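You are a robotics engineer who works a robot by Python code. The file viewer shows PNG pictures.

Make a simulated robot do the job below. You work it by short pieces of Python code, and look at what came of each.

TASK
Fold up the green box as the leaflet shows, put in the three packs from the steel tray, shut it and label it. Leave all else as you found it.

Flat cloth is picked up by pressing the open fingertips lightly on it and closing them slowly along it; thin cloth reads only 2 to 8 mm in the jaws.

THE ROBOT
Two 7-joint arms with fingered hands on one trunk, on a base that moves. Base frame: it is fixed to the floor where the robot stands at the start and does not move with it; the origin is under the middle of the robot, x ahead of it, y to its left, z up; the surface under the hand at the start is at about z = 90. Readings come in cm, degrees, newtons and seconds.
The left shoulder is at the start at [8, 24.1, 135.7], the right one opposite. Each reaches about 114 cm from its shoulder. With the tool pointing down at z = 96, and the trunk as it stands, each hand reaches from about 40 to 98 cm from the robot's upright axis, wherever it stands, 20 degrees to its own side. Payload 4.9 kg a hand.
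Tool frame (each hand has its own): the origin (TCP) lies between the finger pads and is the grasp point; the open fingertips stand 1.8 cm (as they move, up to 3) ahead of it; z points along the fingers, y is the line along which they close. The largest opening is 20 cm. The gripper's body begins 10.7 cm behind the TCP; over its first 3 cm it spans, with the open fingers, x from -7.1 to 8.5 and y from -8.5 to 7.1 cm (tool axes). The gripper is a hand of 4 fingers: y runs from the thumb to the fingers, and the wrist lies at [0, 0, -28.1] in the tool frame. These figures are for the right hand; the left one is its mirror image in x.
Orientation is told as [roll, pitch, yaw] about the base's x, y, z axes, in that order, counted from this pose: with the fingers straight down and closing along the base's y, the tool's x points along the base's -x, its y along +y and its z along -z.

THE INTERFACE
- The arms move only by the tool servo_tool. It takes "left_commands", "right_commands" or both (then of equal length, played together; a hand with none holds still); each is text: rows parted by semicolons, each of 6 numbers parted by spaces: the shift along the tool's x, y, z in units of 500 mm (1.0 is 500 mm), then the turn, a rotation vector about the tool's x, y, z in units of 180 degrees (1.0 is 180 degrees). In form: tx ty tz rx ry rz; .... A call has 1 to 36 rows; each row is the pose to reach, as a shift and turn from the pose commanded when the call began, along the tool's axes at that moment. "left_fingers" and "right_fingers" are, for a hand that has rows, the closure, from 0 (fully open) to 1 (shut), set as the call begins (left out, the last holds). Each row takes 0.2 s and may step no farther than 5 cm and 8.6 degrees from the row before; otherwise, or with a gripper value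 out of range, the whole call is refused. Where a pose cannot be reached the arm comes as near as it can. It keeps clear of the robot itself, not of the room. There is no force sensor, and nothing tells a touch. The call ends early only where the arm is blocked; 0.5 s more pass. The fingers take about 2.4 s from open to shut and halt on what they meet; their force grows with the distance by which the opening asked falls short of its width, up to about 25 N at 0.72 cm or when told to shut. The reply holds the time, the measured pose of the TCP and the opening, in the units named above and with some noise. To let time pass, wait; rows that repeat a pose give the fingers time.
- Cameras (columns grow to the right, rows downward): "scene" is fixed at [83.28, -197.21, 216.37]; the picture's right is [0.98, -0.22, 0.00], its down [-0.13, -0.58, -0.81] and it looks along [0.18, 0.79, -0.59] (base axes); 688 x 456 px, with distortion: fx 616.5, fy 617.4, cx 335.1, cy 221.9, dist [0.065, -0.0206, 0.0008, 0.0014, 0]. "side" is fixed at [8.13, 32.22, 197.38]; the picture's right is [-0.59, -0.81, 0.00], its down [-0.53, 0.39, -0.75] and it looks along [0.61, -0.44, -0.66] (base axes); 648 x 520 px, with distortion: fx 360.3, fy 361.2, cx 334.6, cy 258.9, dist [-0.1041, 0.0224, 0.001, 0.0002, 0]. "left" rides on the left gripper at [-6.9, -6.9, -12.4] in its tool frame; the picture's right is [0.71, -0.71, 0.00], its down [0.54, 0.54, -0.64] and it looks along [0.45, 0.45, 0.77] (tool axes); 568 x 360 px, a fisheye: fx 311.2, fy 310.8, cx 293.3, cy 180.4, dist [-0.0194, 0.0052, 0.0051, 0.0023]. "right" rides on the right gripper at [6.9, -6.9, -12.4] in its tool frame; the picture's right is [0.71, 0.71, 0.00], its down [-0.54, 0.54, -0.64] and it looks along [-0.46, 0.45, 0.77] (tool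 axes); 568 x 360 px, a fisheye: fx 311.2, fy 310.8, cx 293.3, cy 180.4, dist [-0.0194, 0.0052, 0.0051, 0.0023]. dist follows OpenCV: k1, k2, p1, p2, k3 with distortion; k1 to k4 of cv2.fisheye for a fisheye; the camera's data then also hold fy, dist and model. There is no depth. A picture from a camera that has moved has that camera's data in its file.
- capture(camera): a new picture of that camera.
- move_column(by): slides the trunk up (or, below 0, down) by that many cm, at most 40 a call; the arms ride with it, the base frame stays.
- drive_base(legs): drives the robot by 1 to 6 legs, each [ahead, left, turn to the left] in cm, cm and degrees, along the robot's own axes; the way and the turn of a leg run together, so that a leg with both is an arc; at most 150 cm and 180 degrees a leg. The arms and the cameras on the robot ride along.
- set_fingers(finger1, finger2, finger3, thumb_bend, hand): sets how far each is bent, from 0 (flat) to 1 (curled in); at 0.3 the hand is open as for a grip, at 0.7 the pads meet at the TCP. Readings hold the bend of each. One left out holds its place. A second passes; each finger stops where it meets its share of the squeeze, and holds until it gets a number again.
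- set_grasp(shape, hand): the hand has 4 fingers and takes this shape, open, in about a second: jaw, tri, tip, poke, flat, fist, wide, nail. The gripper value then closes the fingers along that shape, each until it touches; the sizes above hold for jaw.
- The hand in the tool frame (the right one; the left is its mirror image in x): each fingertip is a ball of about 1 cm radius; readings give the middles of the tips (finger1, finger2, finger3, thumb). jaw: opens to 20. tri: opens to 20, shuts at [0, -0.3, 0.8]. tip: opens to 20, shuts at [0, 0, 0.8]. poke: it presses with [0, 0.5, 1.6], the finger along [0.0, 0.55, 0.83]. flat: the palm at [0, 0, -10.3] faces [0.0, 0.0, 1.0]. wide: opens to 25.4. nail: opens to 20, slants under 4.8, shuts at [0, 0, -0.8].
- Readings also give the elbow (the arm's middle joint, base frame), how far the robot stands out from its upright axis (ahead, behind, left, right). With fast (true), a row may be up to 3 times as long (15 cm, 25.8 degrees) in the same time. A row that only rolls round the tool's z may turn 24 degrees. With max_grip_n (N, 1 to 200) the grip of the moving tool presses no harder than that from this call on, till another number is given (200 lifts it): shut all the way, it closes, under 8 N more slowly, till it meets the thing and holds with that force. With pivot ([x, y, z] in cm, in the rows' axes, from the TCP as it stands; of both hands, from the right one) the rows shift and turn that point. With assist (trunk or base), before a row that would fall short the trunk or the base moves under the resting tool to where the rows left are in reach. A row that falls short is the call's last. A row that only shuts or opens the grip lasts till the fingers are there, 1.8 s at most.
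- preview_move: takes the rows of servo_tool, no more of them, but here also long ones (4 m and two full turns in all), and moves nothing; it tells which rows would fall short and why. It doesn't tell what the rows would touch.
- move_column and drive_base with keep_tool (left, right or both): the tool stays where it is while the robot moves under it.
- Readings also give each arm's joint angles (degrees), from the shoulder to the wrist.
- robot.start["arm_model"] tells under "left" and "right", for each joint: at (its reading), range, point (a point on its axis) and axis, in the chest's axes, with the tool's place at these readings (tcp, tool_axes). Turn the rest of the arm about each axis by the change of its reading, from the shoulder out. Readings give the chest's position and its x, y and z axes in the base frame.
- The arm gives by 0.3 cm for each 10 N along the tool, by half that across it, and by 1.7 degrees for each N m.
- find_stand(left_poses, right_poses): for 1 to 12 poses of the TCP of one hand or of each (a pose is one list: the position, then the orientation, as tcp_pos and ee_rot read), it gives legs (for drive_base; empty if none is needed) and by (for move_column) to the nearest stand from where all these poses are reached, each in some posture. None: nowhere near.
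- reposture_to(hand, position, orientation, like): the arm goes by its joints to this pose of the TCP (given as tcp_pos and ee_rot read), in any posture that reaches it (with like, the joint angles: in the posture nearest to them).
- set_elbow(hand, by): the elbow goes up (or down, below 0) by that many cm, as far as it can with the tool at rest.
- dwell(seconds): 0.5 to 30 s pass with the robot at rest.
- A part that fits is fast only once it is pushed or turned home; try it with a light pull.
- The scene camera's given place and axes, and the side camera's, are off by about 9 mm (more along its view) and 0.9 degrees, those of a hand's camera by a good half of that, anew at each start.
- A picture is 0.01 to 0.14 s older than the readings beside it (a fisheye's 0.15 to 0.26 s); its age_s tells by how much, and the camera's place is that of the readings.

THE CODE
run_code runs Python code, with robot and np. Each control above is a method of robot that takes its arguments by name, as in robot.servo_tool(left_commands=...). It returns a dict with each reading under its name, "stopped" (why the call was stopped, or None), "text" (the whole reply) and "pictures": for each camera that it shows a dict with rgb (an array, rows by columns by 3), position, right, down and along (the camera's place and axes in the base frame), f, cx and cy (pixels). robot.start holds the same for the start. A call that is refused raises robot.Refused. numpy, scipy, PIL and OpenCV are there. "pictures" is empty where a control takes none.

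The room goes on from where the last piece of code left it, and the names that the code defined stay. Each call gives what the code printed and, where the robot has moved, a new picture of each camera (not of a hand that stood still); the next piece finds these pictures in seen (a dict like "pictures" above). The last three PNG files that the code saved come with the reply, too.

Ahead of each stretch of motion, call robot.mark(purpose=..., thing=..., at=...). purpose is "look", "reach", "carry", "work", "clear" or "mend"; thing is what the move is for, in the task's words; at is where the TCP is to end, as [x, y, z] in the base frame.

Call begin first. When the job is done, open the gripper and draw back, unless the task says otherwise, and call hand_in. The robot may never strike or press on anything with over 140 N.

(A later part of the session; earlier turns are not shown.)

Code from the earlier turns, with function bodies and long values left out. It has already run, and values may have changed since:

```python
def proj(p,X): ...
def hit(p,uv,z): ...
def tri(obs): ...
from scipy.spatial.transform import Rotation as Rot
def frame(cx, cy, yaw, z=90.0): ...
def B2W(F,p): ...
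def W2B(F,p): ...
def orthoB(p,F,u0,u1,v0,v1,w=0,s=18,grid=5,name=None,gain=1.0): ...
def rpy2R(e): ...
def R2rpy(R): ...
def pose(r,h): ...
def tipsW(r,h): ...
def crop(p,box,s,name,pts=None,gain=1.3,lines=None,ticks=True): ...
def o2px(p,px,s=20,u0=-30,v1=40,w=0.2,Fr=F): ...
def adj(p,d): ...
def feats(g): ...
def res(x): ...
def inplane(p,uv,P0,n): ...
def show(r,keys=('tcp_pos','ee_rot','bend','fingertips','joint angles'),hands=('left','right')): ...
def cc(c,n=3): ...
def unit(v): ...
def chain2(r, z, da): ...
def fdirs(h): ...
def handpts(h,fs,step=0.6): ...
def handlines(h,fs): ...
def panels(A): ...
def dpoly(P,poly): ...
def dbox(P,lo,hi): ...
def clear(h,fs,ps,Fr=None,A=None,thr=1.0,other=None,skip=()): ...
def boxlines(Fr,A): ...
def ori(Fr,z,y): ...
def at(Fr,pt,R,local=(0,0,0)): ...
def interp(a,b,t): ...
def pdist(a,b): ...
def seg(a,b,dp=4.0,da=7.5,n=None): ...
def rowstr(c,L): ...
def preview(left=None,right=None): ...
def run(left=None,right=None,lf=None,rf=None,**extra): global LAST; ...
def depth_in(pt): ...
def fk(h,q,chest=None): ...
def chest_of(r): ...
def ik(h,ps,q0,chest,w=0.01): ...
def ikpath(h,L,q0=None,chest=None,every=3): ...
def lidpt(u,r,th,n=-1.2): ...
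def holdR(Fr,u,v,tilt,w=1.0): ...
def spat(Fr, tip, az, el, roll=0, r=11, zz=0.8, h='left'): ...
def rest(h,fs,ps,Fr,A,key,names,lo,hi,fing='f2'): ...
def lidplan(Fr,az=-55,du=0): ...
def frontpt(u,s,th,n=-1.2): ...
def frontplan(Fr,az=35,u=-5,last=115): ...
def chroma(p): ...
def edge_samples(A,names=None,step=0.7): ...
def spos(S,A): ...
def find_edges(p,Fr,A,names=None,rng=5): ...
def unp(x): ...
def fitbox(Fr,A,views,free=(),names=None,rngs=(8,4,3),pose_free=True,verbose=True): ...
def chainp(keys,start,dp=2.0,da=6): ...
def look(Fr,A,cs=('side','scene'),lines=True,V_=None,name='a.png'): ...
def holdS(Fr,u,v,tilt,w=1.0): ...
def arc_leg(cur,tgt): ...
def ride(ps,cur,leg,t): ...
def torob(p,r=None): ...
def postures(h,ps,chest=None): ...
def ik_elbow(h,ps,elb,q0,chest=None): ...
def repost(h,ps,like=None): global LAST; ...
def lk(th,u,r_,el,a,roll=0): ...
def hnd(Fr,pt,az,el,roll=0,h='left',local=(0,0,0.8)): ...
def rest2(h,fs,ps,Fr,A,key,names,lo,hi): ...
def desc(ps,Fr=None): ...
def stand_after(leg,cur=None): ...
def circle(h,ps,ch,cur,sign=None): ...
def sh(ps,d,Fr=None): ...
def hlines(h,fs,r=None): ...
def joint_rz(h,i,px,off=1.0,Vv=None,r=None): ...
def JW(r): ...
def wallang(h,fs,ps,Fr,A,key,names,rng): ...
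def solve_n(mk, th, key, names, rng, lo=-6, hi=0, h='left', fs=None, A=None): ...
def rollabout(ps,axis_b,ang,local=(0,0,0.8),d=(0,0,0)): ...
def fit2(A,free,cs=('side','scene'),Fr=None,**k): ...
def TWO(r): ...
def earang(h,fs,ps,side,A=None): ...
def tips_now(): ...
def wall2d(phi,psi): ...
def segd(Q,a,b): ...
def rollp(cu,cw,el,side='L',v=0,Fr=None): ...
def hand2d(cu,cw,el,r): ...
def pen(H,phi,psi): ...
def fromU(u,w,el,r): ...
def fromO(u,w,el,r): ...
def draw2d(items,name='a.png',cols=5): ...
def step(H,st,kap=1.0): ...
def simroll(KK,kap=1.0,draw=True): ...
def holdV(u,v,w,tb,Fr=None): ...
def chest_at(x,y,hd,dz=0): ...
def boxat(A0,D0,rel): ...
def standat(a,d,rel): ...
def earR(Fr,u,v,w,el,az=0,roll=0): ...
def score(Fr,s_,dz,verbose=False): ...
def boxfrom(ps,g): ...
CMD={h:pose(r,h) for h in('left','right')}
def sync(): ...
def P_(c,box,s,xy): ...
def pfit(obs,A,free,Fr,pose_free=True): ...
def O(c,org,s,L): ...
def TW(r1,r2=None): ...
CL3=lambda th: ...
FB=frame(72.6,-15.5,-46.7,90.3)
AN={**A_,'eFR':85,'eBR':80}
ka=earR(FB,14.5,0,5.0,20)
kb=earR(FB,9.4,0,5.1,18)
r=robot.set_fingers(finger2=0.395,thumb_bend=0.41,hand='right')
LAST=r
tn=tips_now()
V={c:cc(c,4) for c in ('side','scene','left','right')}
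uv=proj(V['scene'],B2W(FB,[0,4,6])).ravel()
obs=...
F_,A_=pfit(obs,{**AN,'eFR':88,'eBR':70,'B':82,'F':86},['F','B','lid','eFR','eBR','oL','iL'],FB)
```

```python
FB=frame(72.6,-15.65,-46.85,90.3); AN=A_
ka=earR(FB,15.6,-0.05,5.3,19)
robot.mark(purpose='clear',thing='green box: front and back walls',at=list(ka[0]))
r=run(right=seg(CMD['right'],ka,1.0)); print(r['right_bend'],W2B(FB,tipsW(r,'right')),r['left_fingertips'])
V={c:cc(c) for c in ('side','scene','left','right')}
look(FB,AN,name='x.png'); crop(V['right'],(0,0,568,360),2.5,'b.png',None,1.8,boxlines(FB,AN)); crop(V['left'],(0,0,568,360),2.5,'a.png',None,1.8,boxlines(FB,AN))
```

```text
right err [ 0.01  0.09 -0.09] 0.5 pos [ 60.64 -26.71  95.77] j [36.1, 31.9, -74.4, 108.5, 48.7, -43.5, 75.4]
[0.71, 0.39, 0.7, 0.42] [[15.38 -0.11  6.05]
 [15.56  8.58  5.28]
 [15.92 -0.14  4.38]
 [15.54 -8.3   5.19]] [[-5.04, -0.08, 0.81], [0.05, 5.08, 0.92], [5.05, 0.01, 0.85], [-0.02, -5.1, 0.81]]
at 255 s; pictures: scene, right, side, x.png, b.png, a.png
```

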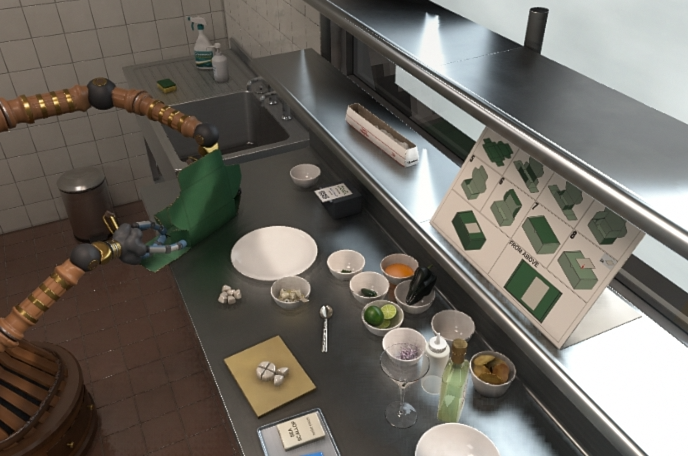

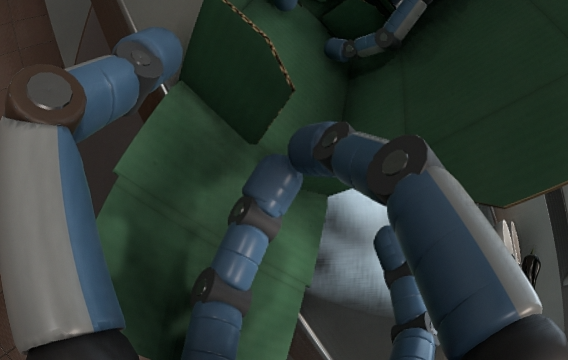

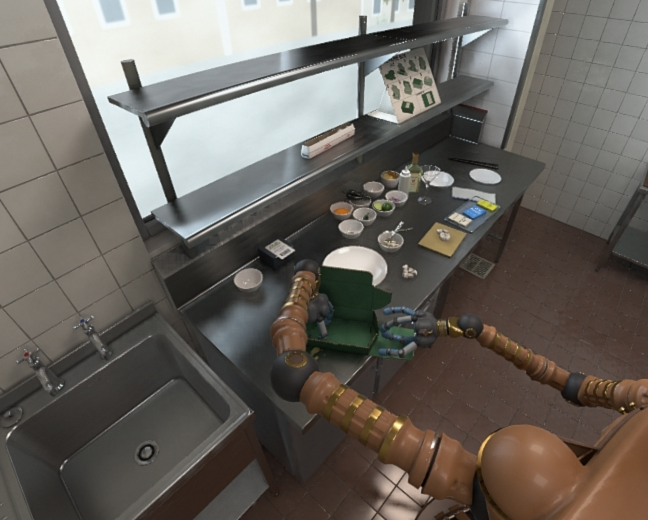

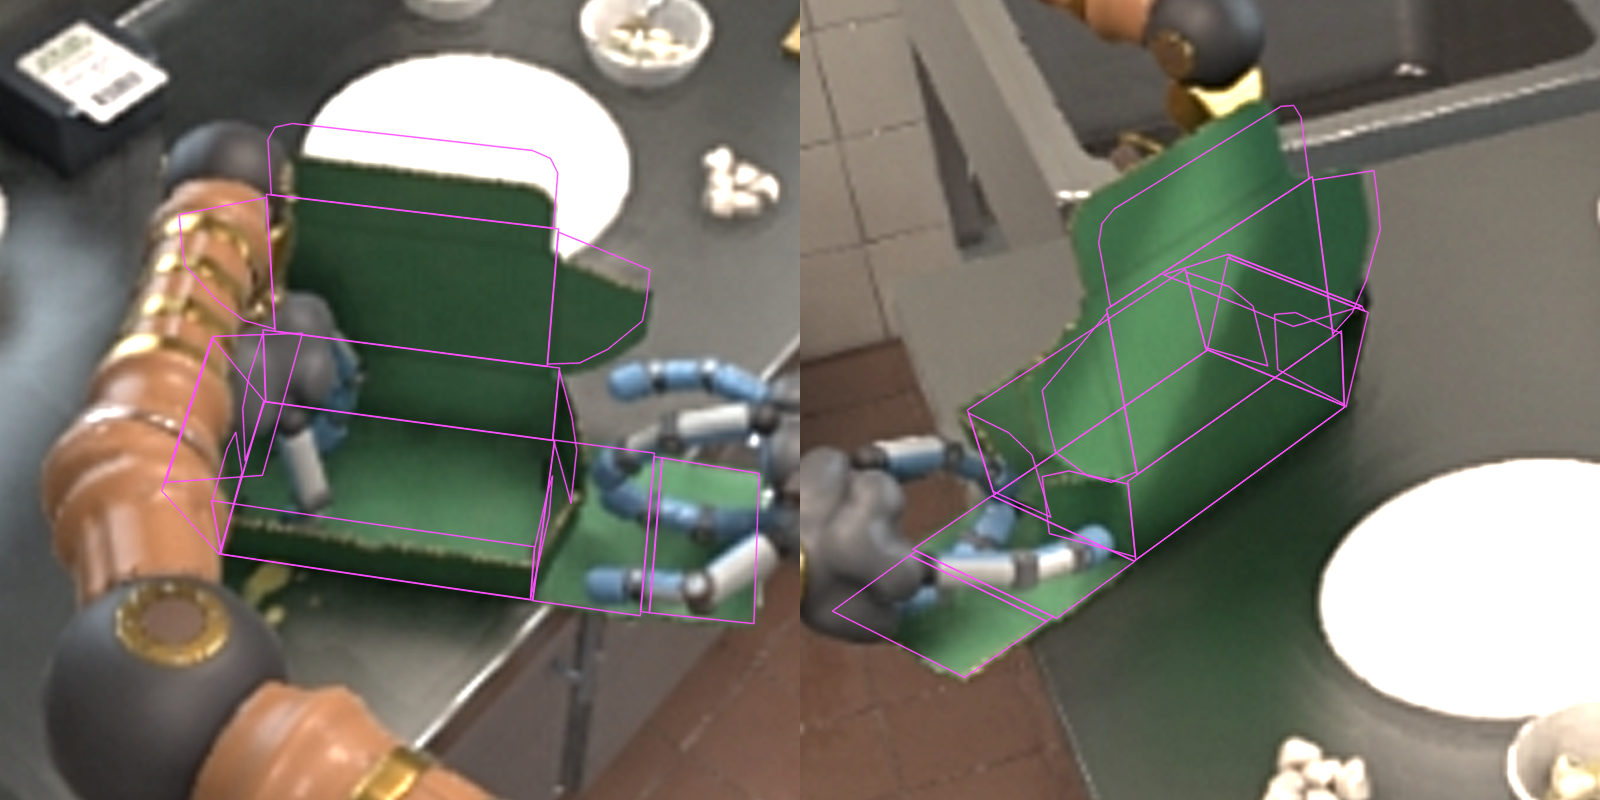

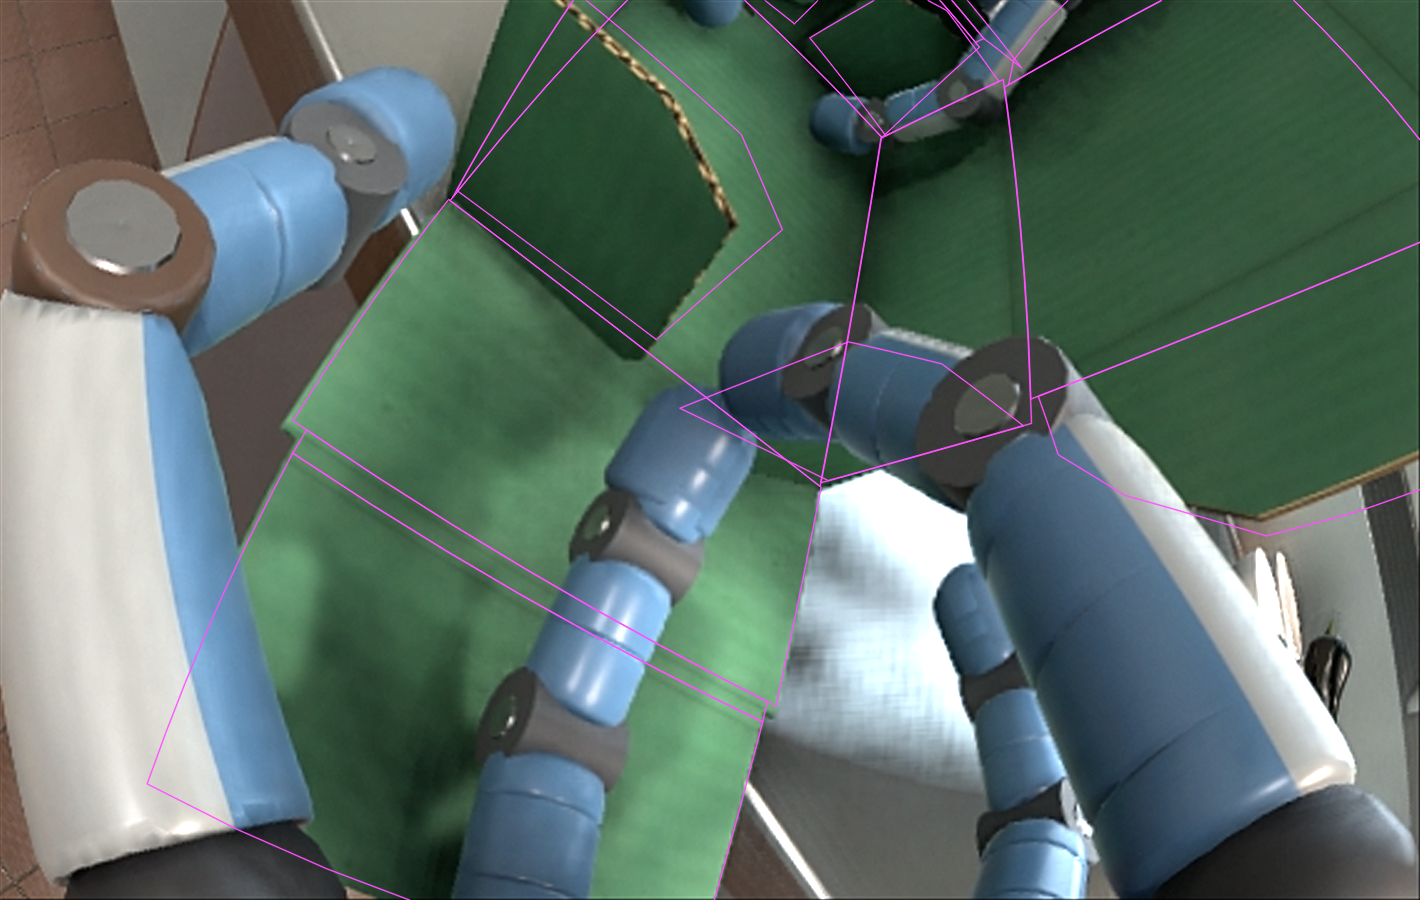

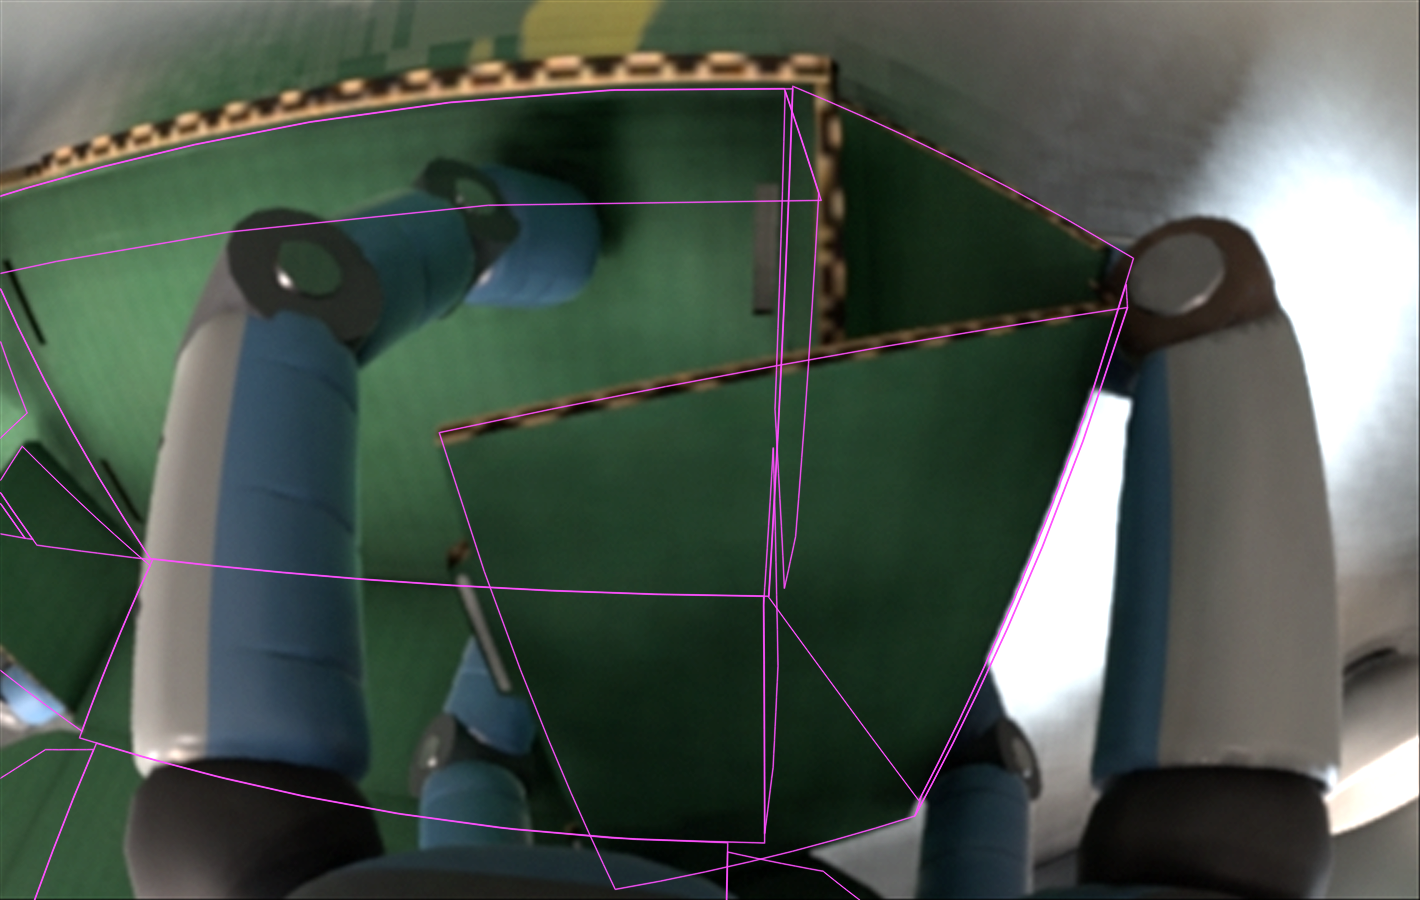

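```python
obs=O('right',(0,0),2.5,[((735,222),('eFR',2)),((668,103),('eFR',3)),((632,358),('eFR',1)),((450,197),('F',1)),((822,484),('B',1)),((283,426),('oR',3)),((775,717),('oR',2)),((1257,520),('dR',3))])
obs+=O('left',(0,0),2.5,[((833,66),('F',3)),((762,313),(0,[-10.62,-2.3,0.1])),((768,185),(0,[-10.62,-5.15,0.1])),((440,440),('iL',3)),((1105,300),('iL',0))])
uv=proj(V['side'],B2W(FB,[0,4,6])).ravel(); obs+=O('side',uv-80,800.5/160,[((553,253),('tk',1)),((757,622),('iR',3)),((536,563),('F',2)),((560,372),('B',2))])
uv=proj(V['scene'],B2W(FB,[0,4,6])).ravel(); obs+=O('scene',uv-85,800.5/170,[((965-800,680),('iR',2)),((1126-800,480),('B',2)),((1085-800,305),('tk',1)),((1290-800,176),('tk',0))])
F_,A_=pfit(obs,{**AN,'eFR':72,'B':87,'F':74},['F','B','lid','eFR','oL','iL'],FB)
FB=F_; AN={**A_,'eBR':70}
def pinF(u,v,w,el,roll=45): return earR(FB,u,v,w,el,0,roll)
print(desc(pinF(2,-8,5,55)),desc(rollp(-2,5,55,'R',-8)))
oL_=('left',[JW(5)]*4,pose(LAST,'left'))
for a,r_ in[((16.8,-2.5,7.5,24,8),5),((14.5,-6.5,11.5,36,25),4.6),((9,-8.3,12.8,52,42),4.4),((4.6,-8.4,10.5,57),4.4),((3,-8.3,7,57),4.4),((2.6,-8.0,4.8,57),4.4),((2.6,-7.6,4.6,57),1.6)]:
    print(a,clear('right',[JW(r_)]*4,pinF(*a),FB,AN,thr=1.2,other=oL_))
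```

```text
[ 72.51 -15.73 -46.85] {'F': np.float64(74.0), 'B': np.float64(84.3), 'lid': np.float64(12.8), 'eFR': np.float64(67.9), 'oL': np.float64(60.7), 'iL': np.float64(102.4)}
[[-0.03, -0.05], [0.19, -0.01], [0.02, 0.2], [0.0, 0.07], [-0.07, 0.04], [0.14, -0.02], [-0.01, -0.21], [-0.03, -0.0], [-0.2, -0.01], [-0.21, 0.02], [-0.26, 0.03], [-0.08, -0.01], [0.17, 0.06], [-0.1, -0.2], [-0.13, 0.1], [-0.16, 0.07], [0.05, -0.25], [-0.16, -0.14], [-0.08, 0.08], [0.14, -0.39], [-0.27, -0.27]]
tip [ 2. -8.  5.] az -180 el 55 y [-0.58  0.71  0.41] tip [ 2. -8.  5.] az -180 el 55 y [-0.58  0.71  0.41]
(16.8, -2.5, 7.5, 24, 8) {}
(14.5, -6.5, 11.5, 36, 25) {}
(9, -8.3, 12.8, 52, 42) {}
(4.6, -8.4, 10.5, 57) {}
(3, -8.3, 7, 57) {'hand': (3.08, 'f1d')}
(2.6, -8.0, 4.8, 57) {'F': (0.97, 'f0d'), 'hand': (2.59, 'f1d')}
(2.6, -7.6, 4.6, 57) {'F': (-0.97, 'f0d')}
at 255 s; pictures: none, as the robot has not moved
```

```python
ks=[pinF(*a) for a in[(16.8,-2.5,7.5,24,8),(14.5,-6.5,11.3,36,25),(9,-8.3,12.3,52,42),(4.6,-8.4,10.2,57),(3,-8.3,7,57),(2.6,-8.1,4.8,57)]]
L=chainp(ks,CMD['right'],dp=2.4,da=7.5); print(len(L),preview(right=L)[:300])
if preview(right=L).startswith('every'):
    robot.mark(purpose='reach',thing='green box: front wall',at=list(ks[-1][0]))
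    r=run(right=L,rf=0.66); print(r['right_bend'],W2B(FB,tipsW(r,'right')))
    V={c:cc(c) for c in ('side','scene','left','right')}
    look(FB,AN,name='x.png'); crop(V['right'],(0,0,568,360),2.5,'b.png',None,1.8,boxlines(FB,AN))
```

```text
15 every row is in reach
right fingertips at the last pose, as now bent (base frame): [[65.0, -10.8, 95.5], [73.0, -12.6, 98.5], [65.1, -12.5, 94.8], [57.6, -10.7, 91.9]]
right err [ 0.04  0.19 -0.07] 0.3 pos [ 64.79 -11.71  95.7 ] j [0.8, 67.4, -75.2, 85.6, 55.3, -70.1, 63.1]
[0.56, 0.56, 0.57, 0.57] [[ -0.11 -11.39   6.45]
 [ -0.11  -5.1    6.43]
 [  5.    -5.13   3.09]
 [  4.92 -11.29   3.07]]
at 258 s; pictures: scene, right, side, x.png, b.png
```

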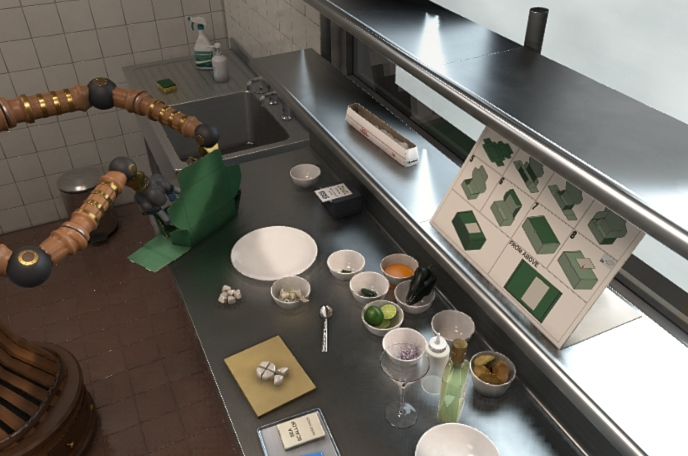

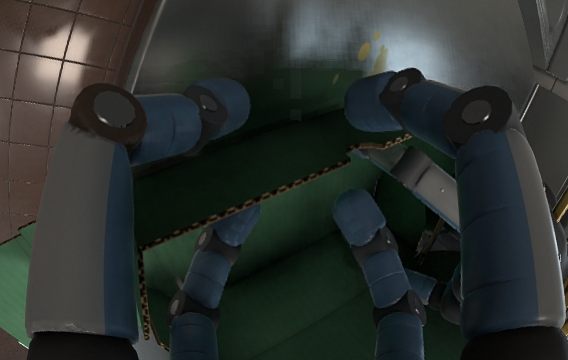

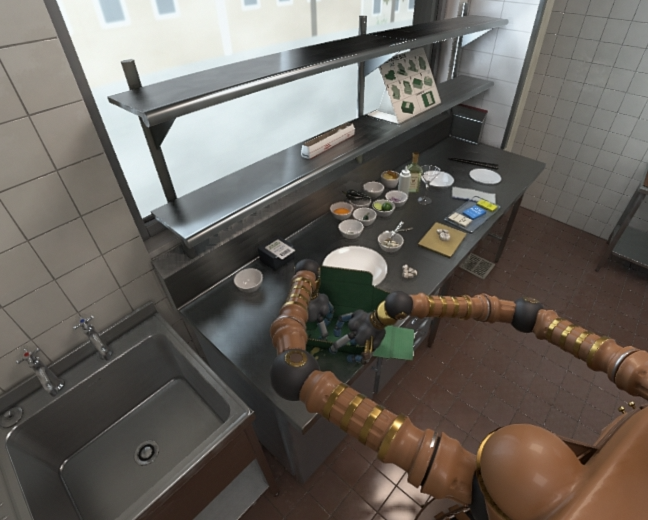

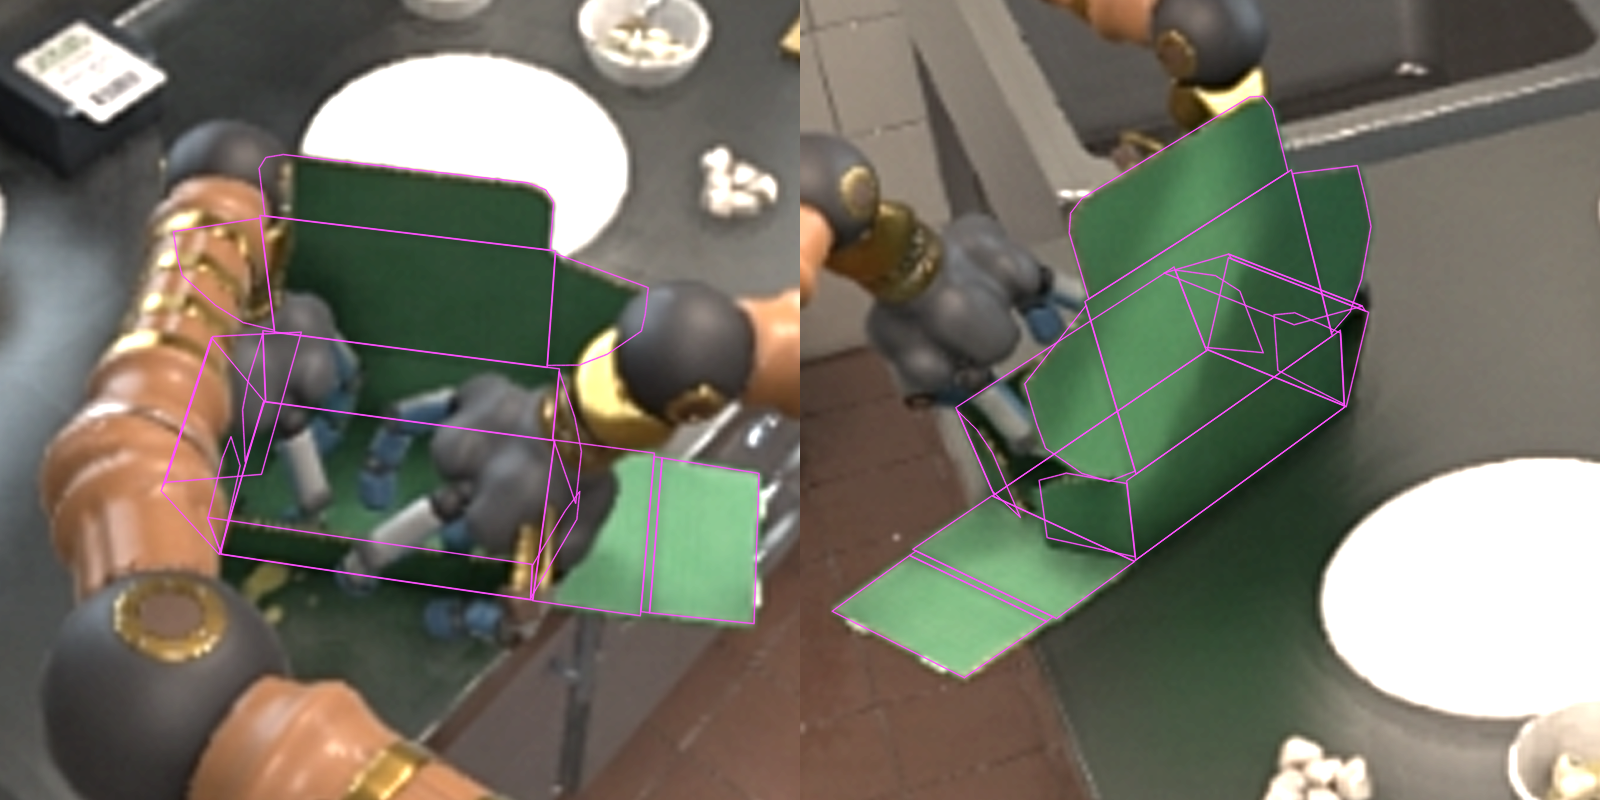

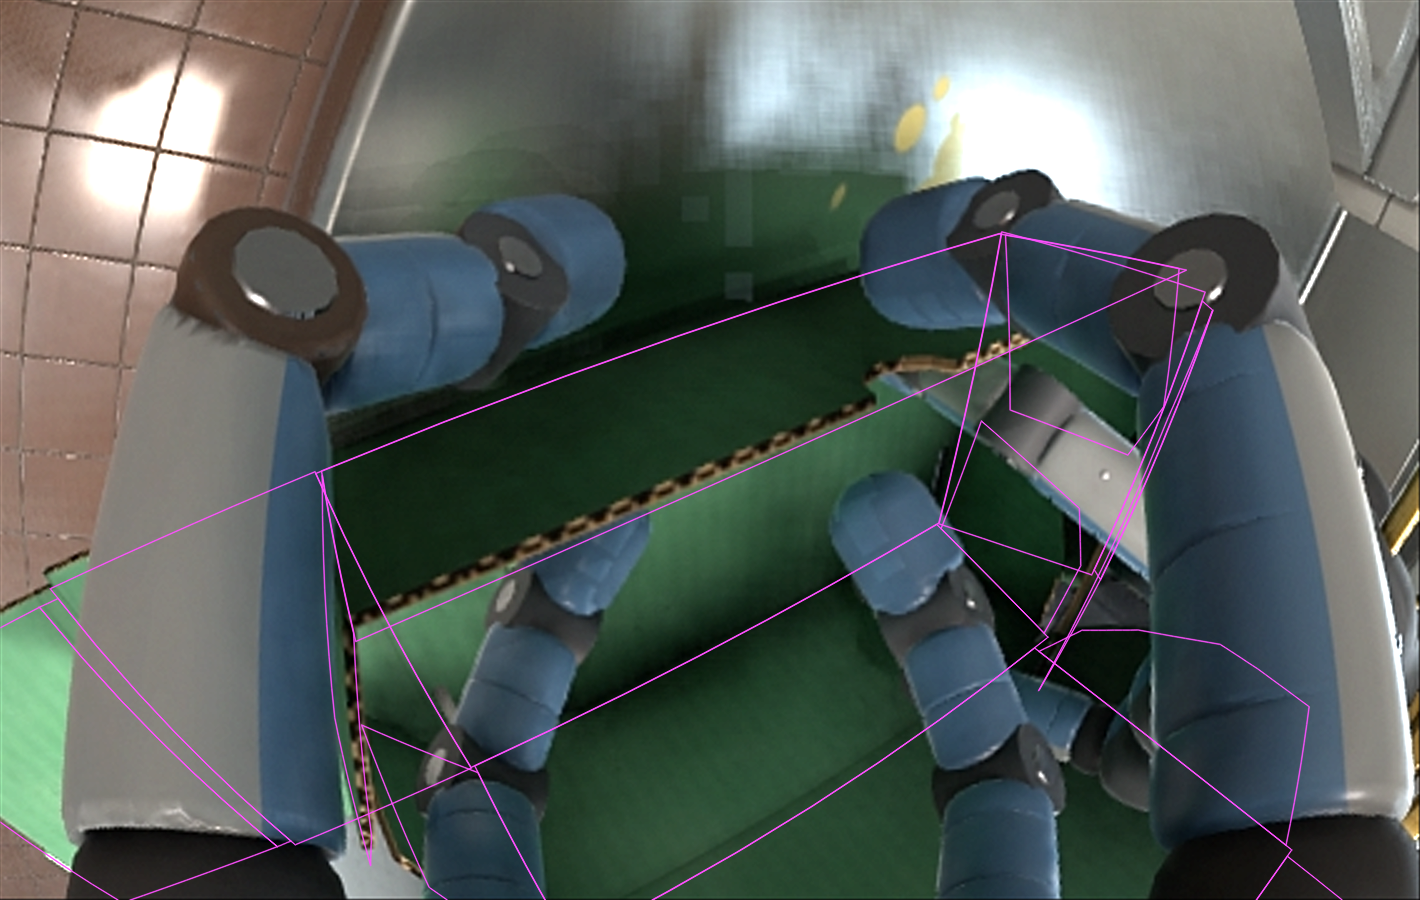

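```python
ka=pinF(2.6,-7.7,4.4,57)
robot.mark(purpose='work',thing='green box: hold the front wall upright',at=list(ka[0]))
r=run(right=seg(CMD['right'],ka,n=4)+[ka]*3+[sh(ka,[0,0,-0.35])],rf=1.0); print(r['right_bend'],r['right_gripper_width'],W2B(FB,tipsW(r,'right')))
V={c:cc(c) for c in ('side','scene','left','right')}
A1={**AN,'F':83}
crop(V['right'],(0,0,568,360),2.5,'b.png',None,1.8,boxlines(FB,A1)); crop(V['left'],(0,0,568,360),2.5,'a.png',None,1.8,boxlines(FB,A1))
print(desc(CMD['left']))
oR_=('right',[JW(1.6)]*4,pose(LAST,'right'))
OUT=[(-9.8,1.6,90,-0.4,5),(-9.9,3.0,88,-0.45,5),(-10.0,3.6,85,-0.6,5.6),(-10.1,4.3,80,-0.8,6.4),(-10.2,5.1,74,-0.95,7.2),(-10.2,6.0,68,-1.1,7.7),(-10.4,7.0,61,-1.3,7.7),(-11.0,7.9,53,-1.4,7.7),(-11.8,8.6,45,-1.4,7.7),(-12.9,8.7,38,-1.3,6.8),(-13.6,8.4,33,-1.1,5.8),(-13.9,8.0,31,-1.0,5)]
for cu,cw,el,v,r_ in OUT: print((cu,cw,el,r_),clear('left',[JW(r_)]*4,rollp(cu,cw,el,'L',v),FB,A1,thr=0.7,other=oR_))
```

```text
right err [ 0.04  0.08 -0.04] 0.4 pos [ 65.07 -12.11  94.98] j [0.9, 66.9, -75.2, 84.9, 55.1, -69.5, 62.3]
[0.64, 0.67, 0.66, 0.67] 1.88 [[ 1.04 -9.47  4.96]
 [ 1.42 -6.48  4.64]
 [ 3.69 -6.36  3.23]
 [ 3.55 -8.94  3.4 ]]
tip [-10.   -0.6   0.2] az -1 el 90 y [0.72 0.7  0.  ]
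(-9.8, 1.6, 90, 5) {'base': (0.5, 'f0d'), 'F': (0.62, 'f0p'), 'lid': (-0.04, 'body'), 'dL': (-0.01, 'body'), 'oL': (-0.76, 'f2m'), 'sL': (-0.76, 'f2m'), 'iL': (-0.33, 'f2m'), 'hand': (3.5, 'f0p')}
(-9.9, 3.0, 88, 5) {'lid': (-0.12, 'body'), 'dL': (-0.17, 'body'), 'oL': (-1.06, 'f2m'), 'sL': (-0.9, 'f3m'), 'iL': (-0.63, 'f2m')}
(-10.0, 3.6, 85, 5.6) {'lid': (0.08, 'body'), 'dL': (-0.12, 'body'), 'tk': (0.51, 'body'), 'oL': (-0.72, 'f3m'), 'sL': (-0.7, 'f3m'), 'iL': (-0.28, 'f3m')}
(-10.1, 4.3, 80, 6.4) {'lid': (0.58, 'f1p'), 'dL': (0.05, 'body'), 'oL': (-0.19, 'f2m'), 'sL': (-0.19, 'f2m'), 'iL': (0.27, 'f2m')}
(-10.2, 5.1, 74, 7.2) {'F': (0.7, 'f0d'), 'lid': (0.31, 'f1p'), 'dL': (0.22, 'body'), 'oL': (0.38, 'f2m'), 'sL': (0.38, 'f2m')}
(-10.2, 6.0, 68, 7.7) {'F': (0.55, 'f0d'), 'lid': (0.16, 'f1p'), 'dL': (0.47, 'body'), 'oL': (0.53, 'f3d'), 'sL': (0.57, 'f2d')}
(-10.4, 7.0, 61, 7.7) {'lid': (0.19, 'f1p'), 'dL': (0.6, 'body'), 'oL': (0.26, 'f2d'), 'sL': (0.48, 'f2d')}
(-11.0, 7.9, 53, 7.7) {'lid': (0.14, 'f1p'), 'dL': (0.23, 'f1p'), 'oL': (0.29, 'f2d'), 'sL': (0.62, 'f2d')}
(-11.8, 8.6, 45, 7.7) {'dL': (-0.01, 'f1p'), 'oL': (0.5, 'f2d')}
(-12.9, 8.7, 38, 6.8) {'dL': (0.09, 'f1p'), 'oL': (0.6, 'f2d')}
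(-13.6, 8.4, 33, 5.8) {'dL': (0.27, 'f1p'), 'oL': (0.55, 'f2d')}
(-13.9, 8.0, 31, 5) {'dL': (0.56, 'f1p'), 'oL': (0.45, 'f3d'), 'sL': (0.68, 'f3d')}
at 261 s; pictures: scene, right, side, b.png, a.png
```

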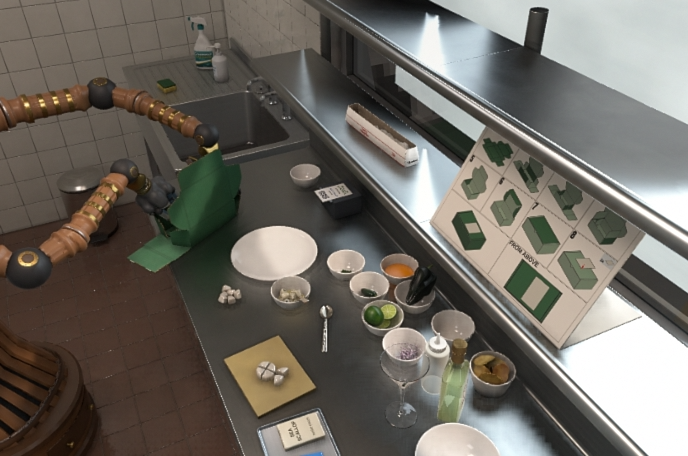

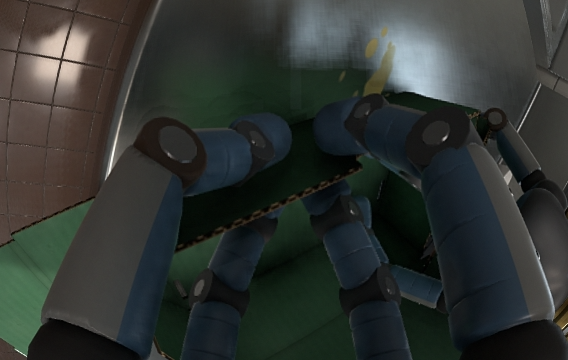

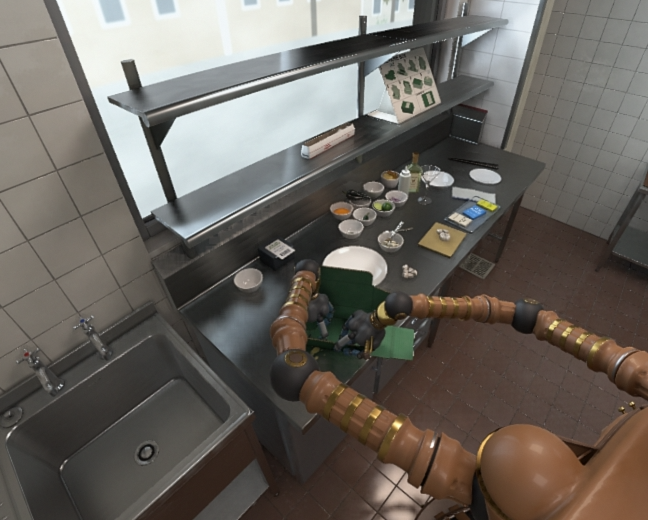

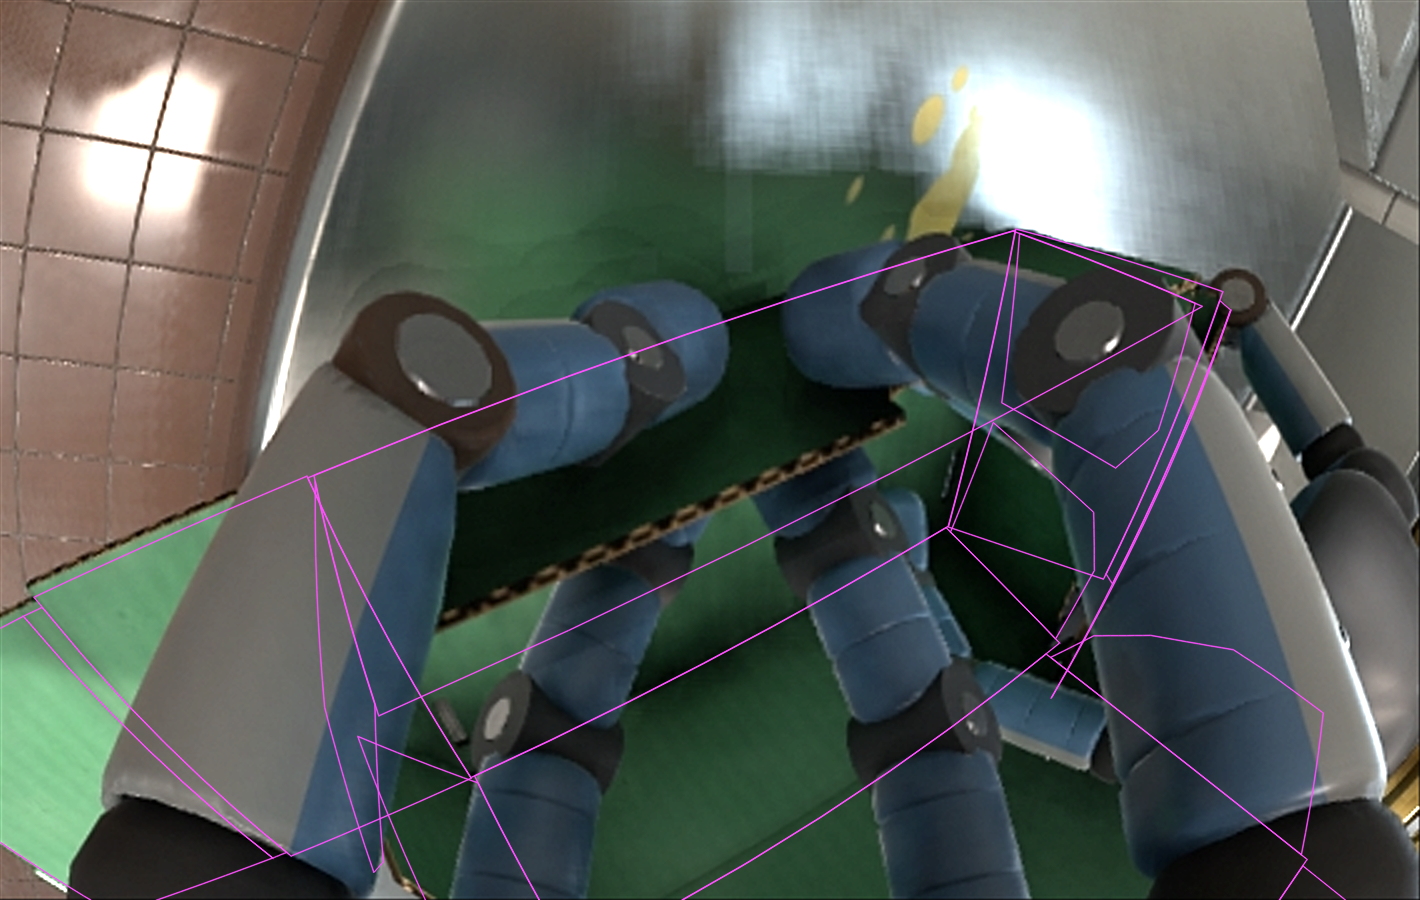

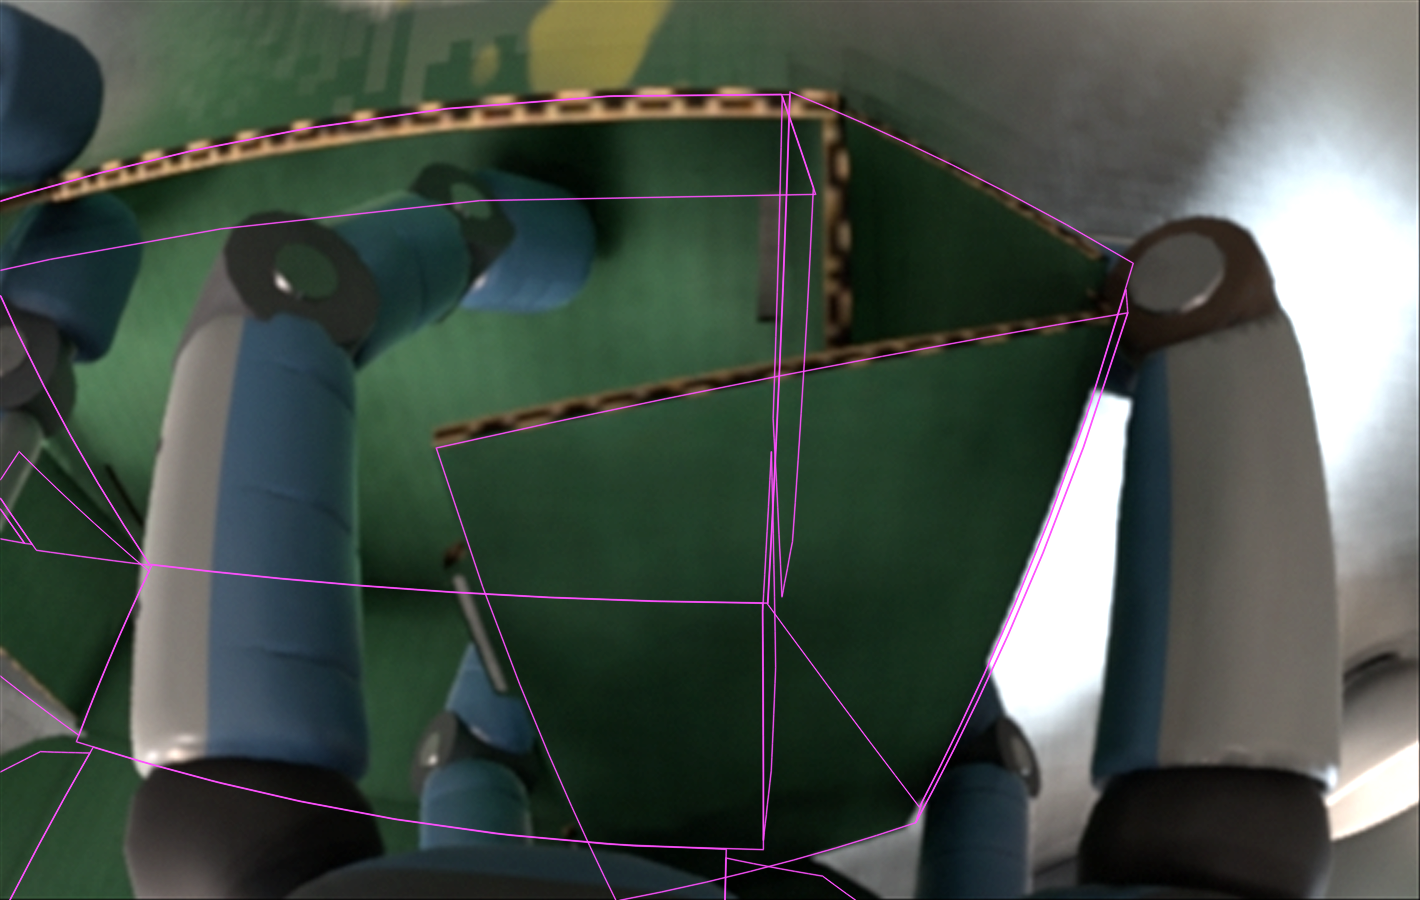

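```python
tn=tips_now(); print({h:np.round(W2B(FB,t),2).tolist() for h,t in tn.items()})
V={c:cc(c) for c in ('side','scene','left','right')}
crop(V['right'],(150,60,450,300),4,'b.png',None,2.2)
```

```text
{'left': [[-6.46, -4.13, 0.2], [-6.41, 2.8, 0.2], [-13.41, 2.93, 0.2], [-13.54, -4.08, 0.2]], 'right': [[1.14, -9.47, 5.0], [1.91, -7.19, 4.3], [3.25, -6.93, 3.4], [3.67, -8.97, 3.3]]}
at 261 s; pictures: scene, side, b.png
```

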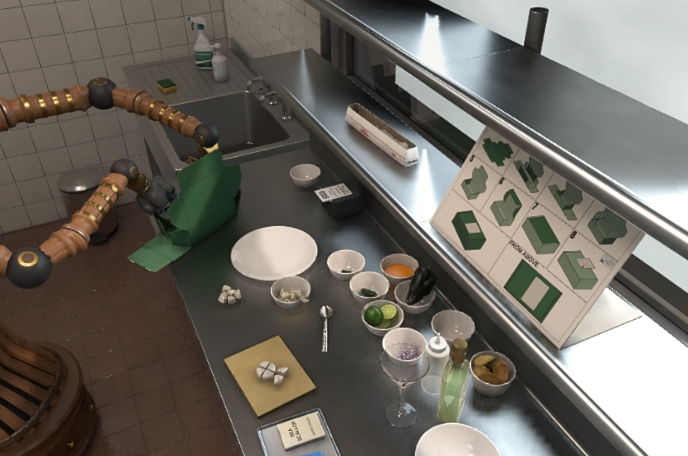

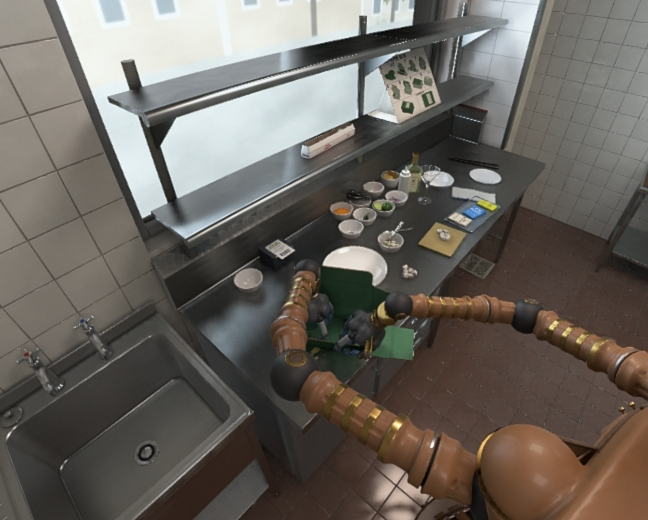

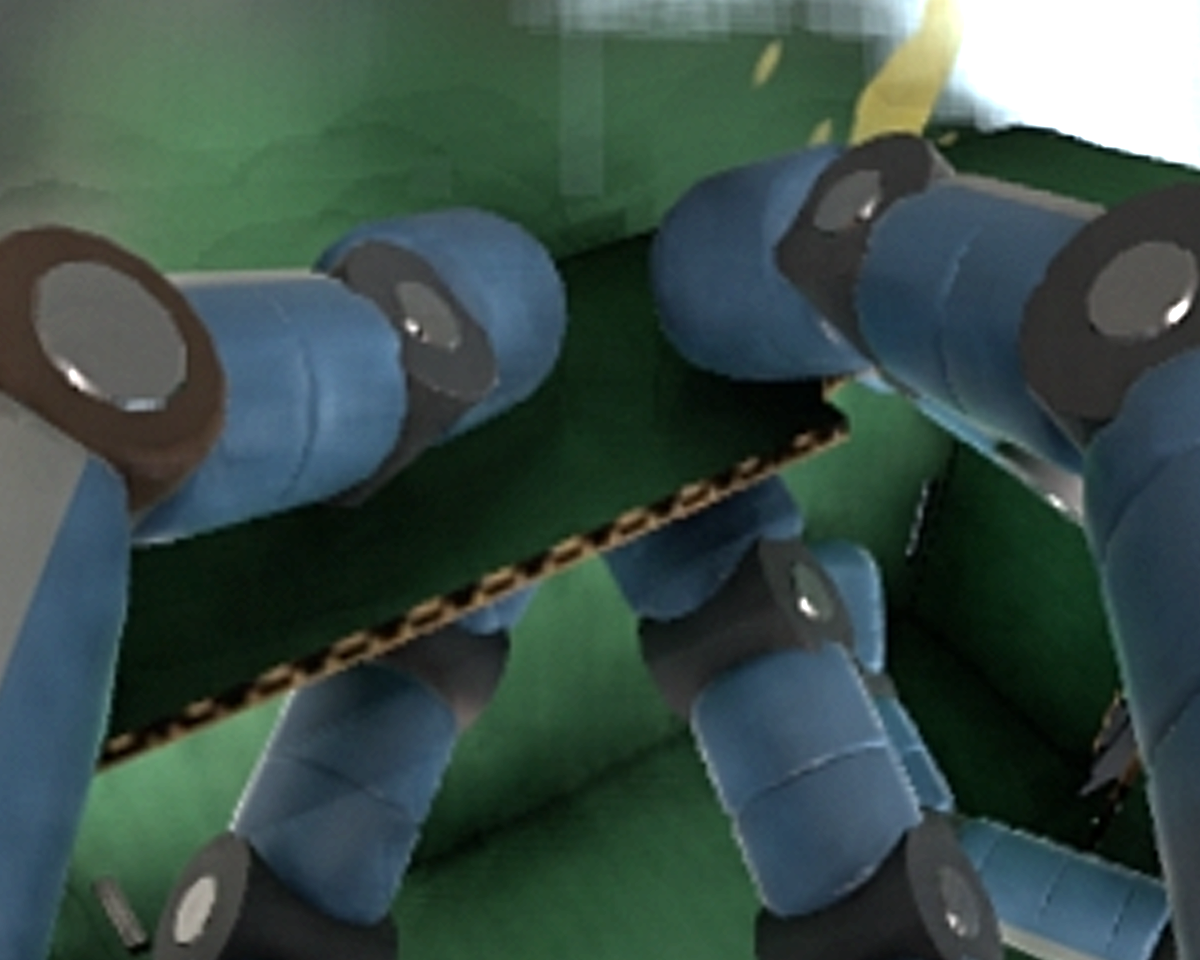

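```python
def about(ps,pt,axis,ang,d=(0,0,0),Fr=None):
    Fr=Fr or FB; Rw=Rot.from_rotvec(Fr['R']@unit(np.array(axis,float))*np.radians(ang)).as_matrix(); c=B2W(Fr,pt)
    return (c+Rw@(ps[0]-c)+Fr['R']@np.array(d,float),Rw@ps[1])
r0=CMD['right']; rF=lambda a,p: about(sh(r0,[0,0.24*p,-0.97*p]),[0,-7.1,0],[-1,0,0],a)
c0=CMD['left']
L1_=[c0,c0,c0,rollp(-10.0,1.3,90,'L',-0.55),rollp(-10.3,2.6,89,'L',-0.6)]
R1_=[rF(2.5,0.15),rF(5,0.35),rF(7,0.5)]
OUT=[(-10.4,3.5,85,-0.65),(-10.4,4.3,80,-0.8),(-10.3,5.1,74,-0.95),(-10.3,6.0,68,-1.1),(-10.5,7.0,61,-1.3),(-11.1,7.9,53.5,-1.4),(-11.9,8.6,46,-1.4)]
L2_=[rollp(cu,cw,el,'L',v) for cu,cw,el,v in OUT]
L3_=[rollp(cu,cw,el,'L',v) for cu,cw,el,v in[(-13.1,8.8,39,-1.3),(-13.9,8.5,34,-1.1),(-14.3,8.1,31,-1.0),(-14.3,8.0,31,-1.0)]]
R3_=[rF(9.5,0.5),rF(12,0.5),rF(14,0.5)]
print(preview(left=L1_+L2_+L3_,right=R1_+R3_)[:200])
robot.mark(purpose='mend',thing='green box: left inner wall, get over it again',at=list(L3_[-1][0]))
r=run(left=L1_,right=R1_); r=run(left=L2_,lf=0.33); r=run(left=L3_,right=R3_,lf=0.6)
print(W2B(FB,tipsW(r,'left')),W2B(FB,tipsW(r,'right')))
V={c:cc(c) for c in ('side','scene','left','right')}
A1={**AN,'F':90}
look(FB,A1,name='x.png'); crop(V['right'],(0,0,568,360),2.5,'b.png',None,1.8,boxlines(FB,A1)); crop(V['left'],(0,0,568,360),2.5,'a.png',None,1.8,boxlines(FB,A1))
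```

```text
left hand would fall short: row 11, 12, 13, 14, 15, 16 (row 11: the arm is stretched; short by 0.7 cm and 5.0 degrees; no clear posture reaches the last pose from here; it does with the base 14.1 cm a
left err [ 0.04 -0.02 -0.14] 0.4 pos [79.66 -8.26 93.56] j [45.1, 91.4, -101.5, 68.5, 96.8, -79.6, -50.6]
right err [ 0.24 -0.13  0.41] 0.6 pos [ 65.71 -12.79  94.97] j [1.5, 65.4, -72.1, 82.0, 61.1, -68.5, 59.0]
left err [-0.52 -0.87 -1.19] 12.2 pos [80.12 -7.07 98.29] j [31.1, 85.9, -90.0, 21.3, 114.0, -104.9, -80.4]
left err [-2.66 -2.32 -0.46] 27.3 pos [80.1  -7.08 98.25] j [31.4, 85.8, -90.0, 21.9, 114.1, -104.8, -80.2]
right err [-0.15  0.17  0.3 ] 5.0 pos [ 65.67 -12.87  94.83] j [1.7, 64.8, -71.1, 80.9, 63.3, -68.1, 57.5]
[[ -7.58  -5.14   9.35]
 [ -7.39   3.15   9.58]
 [-15.63   4.36   4.4 ]
 [-15.49  -6.42   4.32]] [[ 2.05 -7.98  4.91]
 [ 2.06 -6.35  4.12]
 [ 3.15 -6.25  3.53]
 [ 3.39 -7.95  3.56]]
at 267 s; pictures: scene, right, left, side, x.png, b.png, a.png
```

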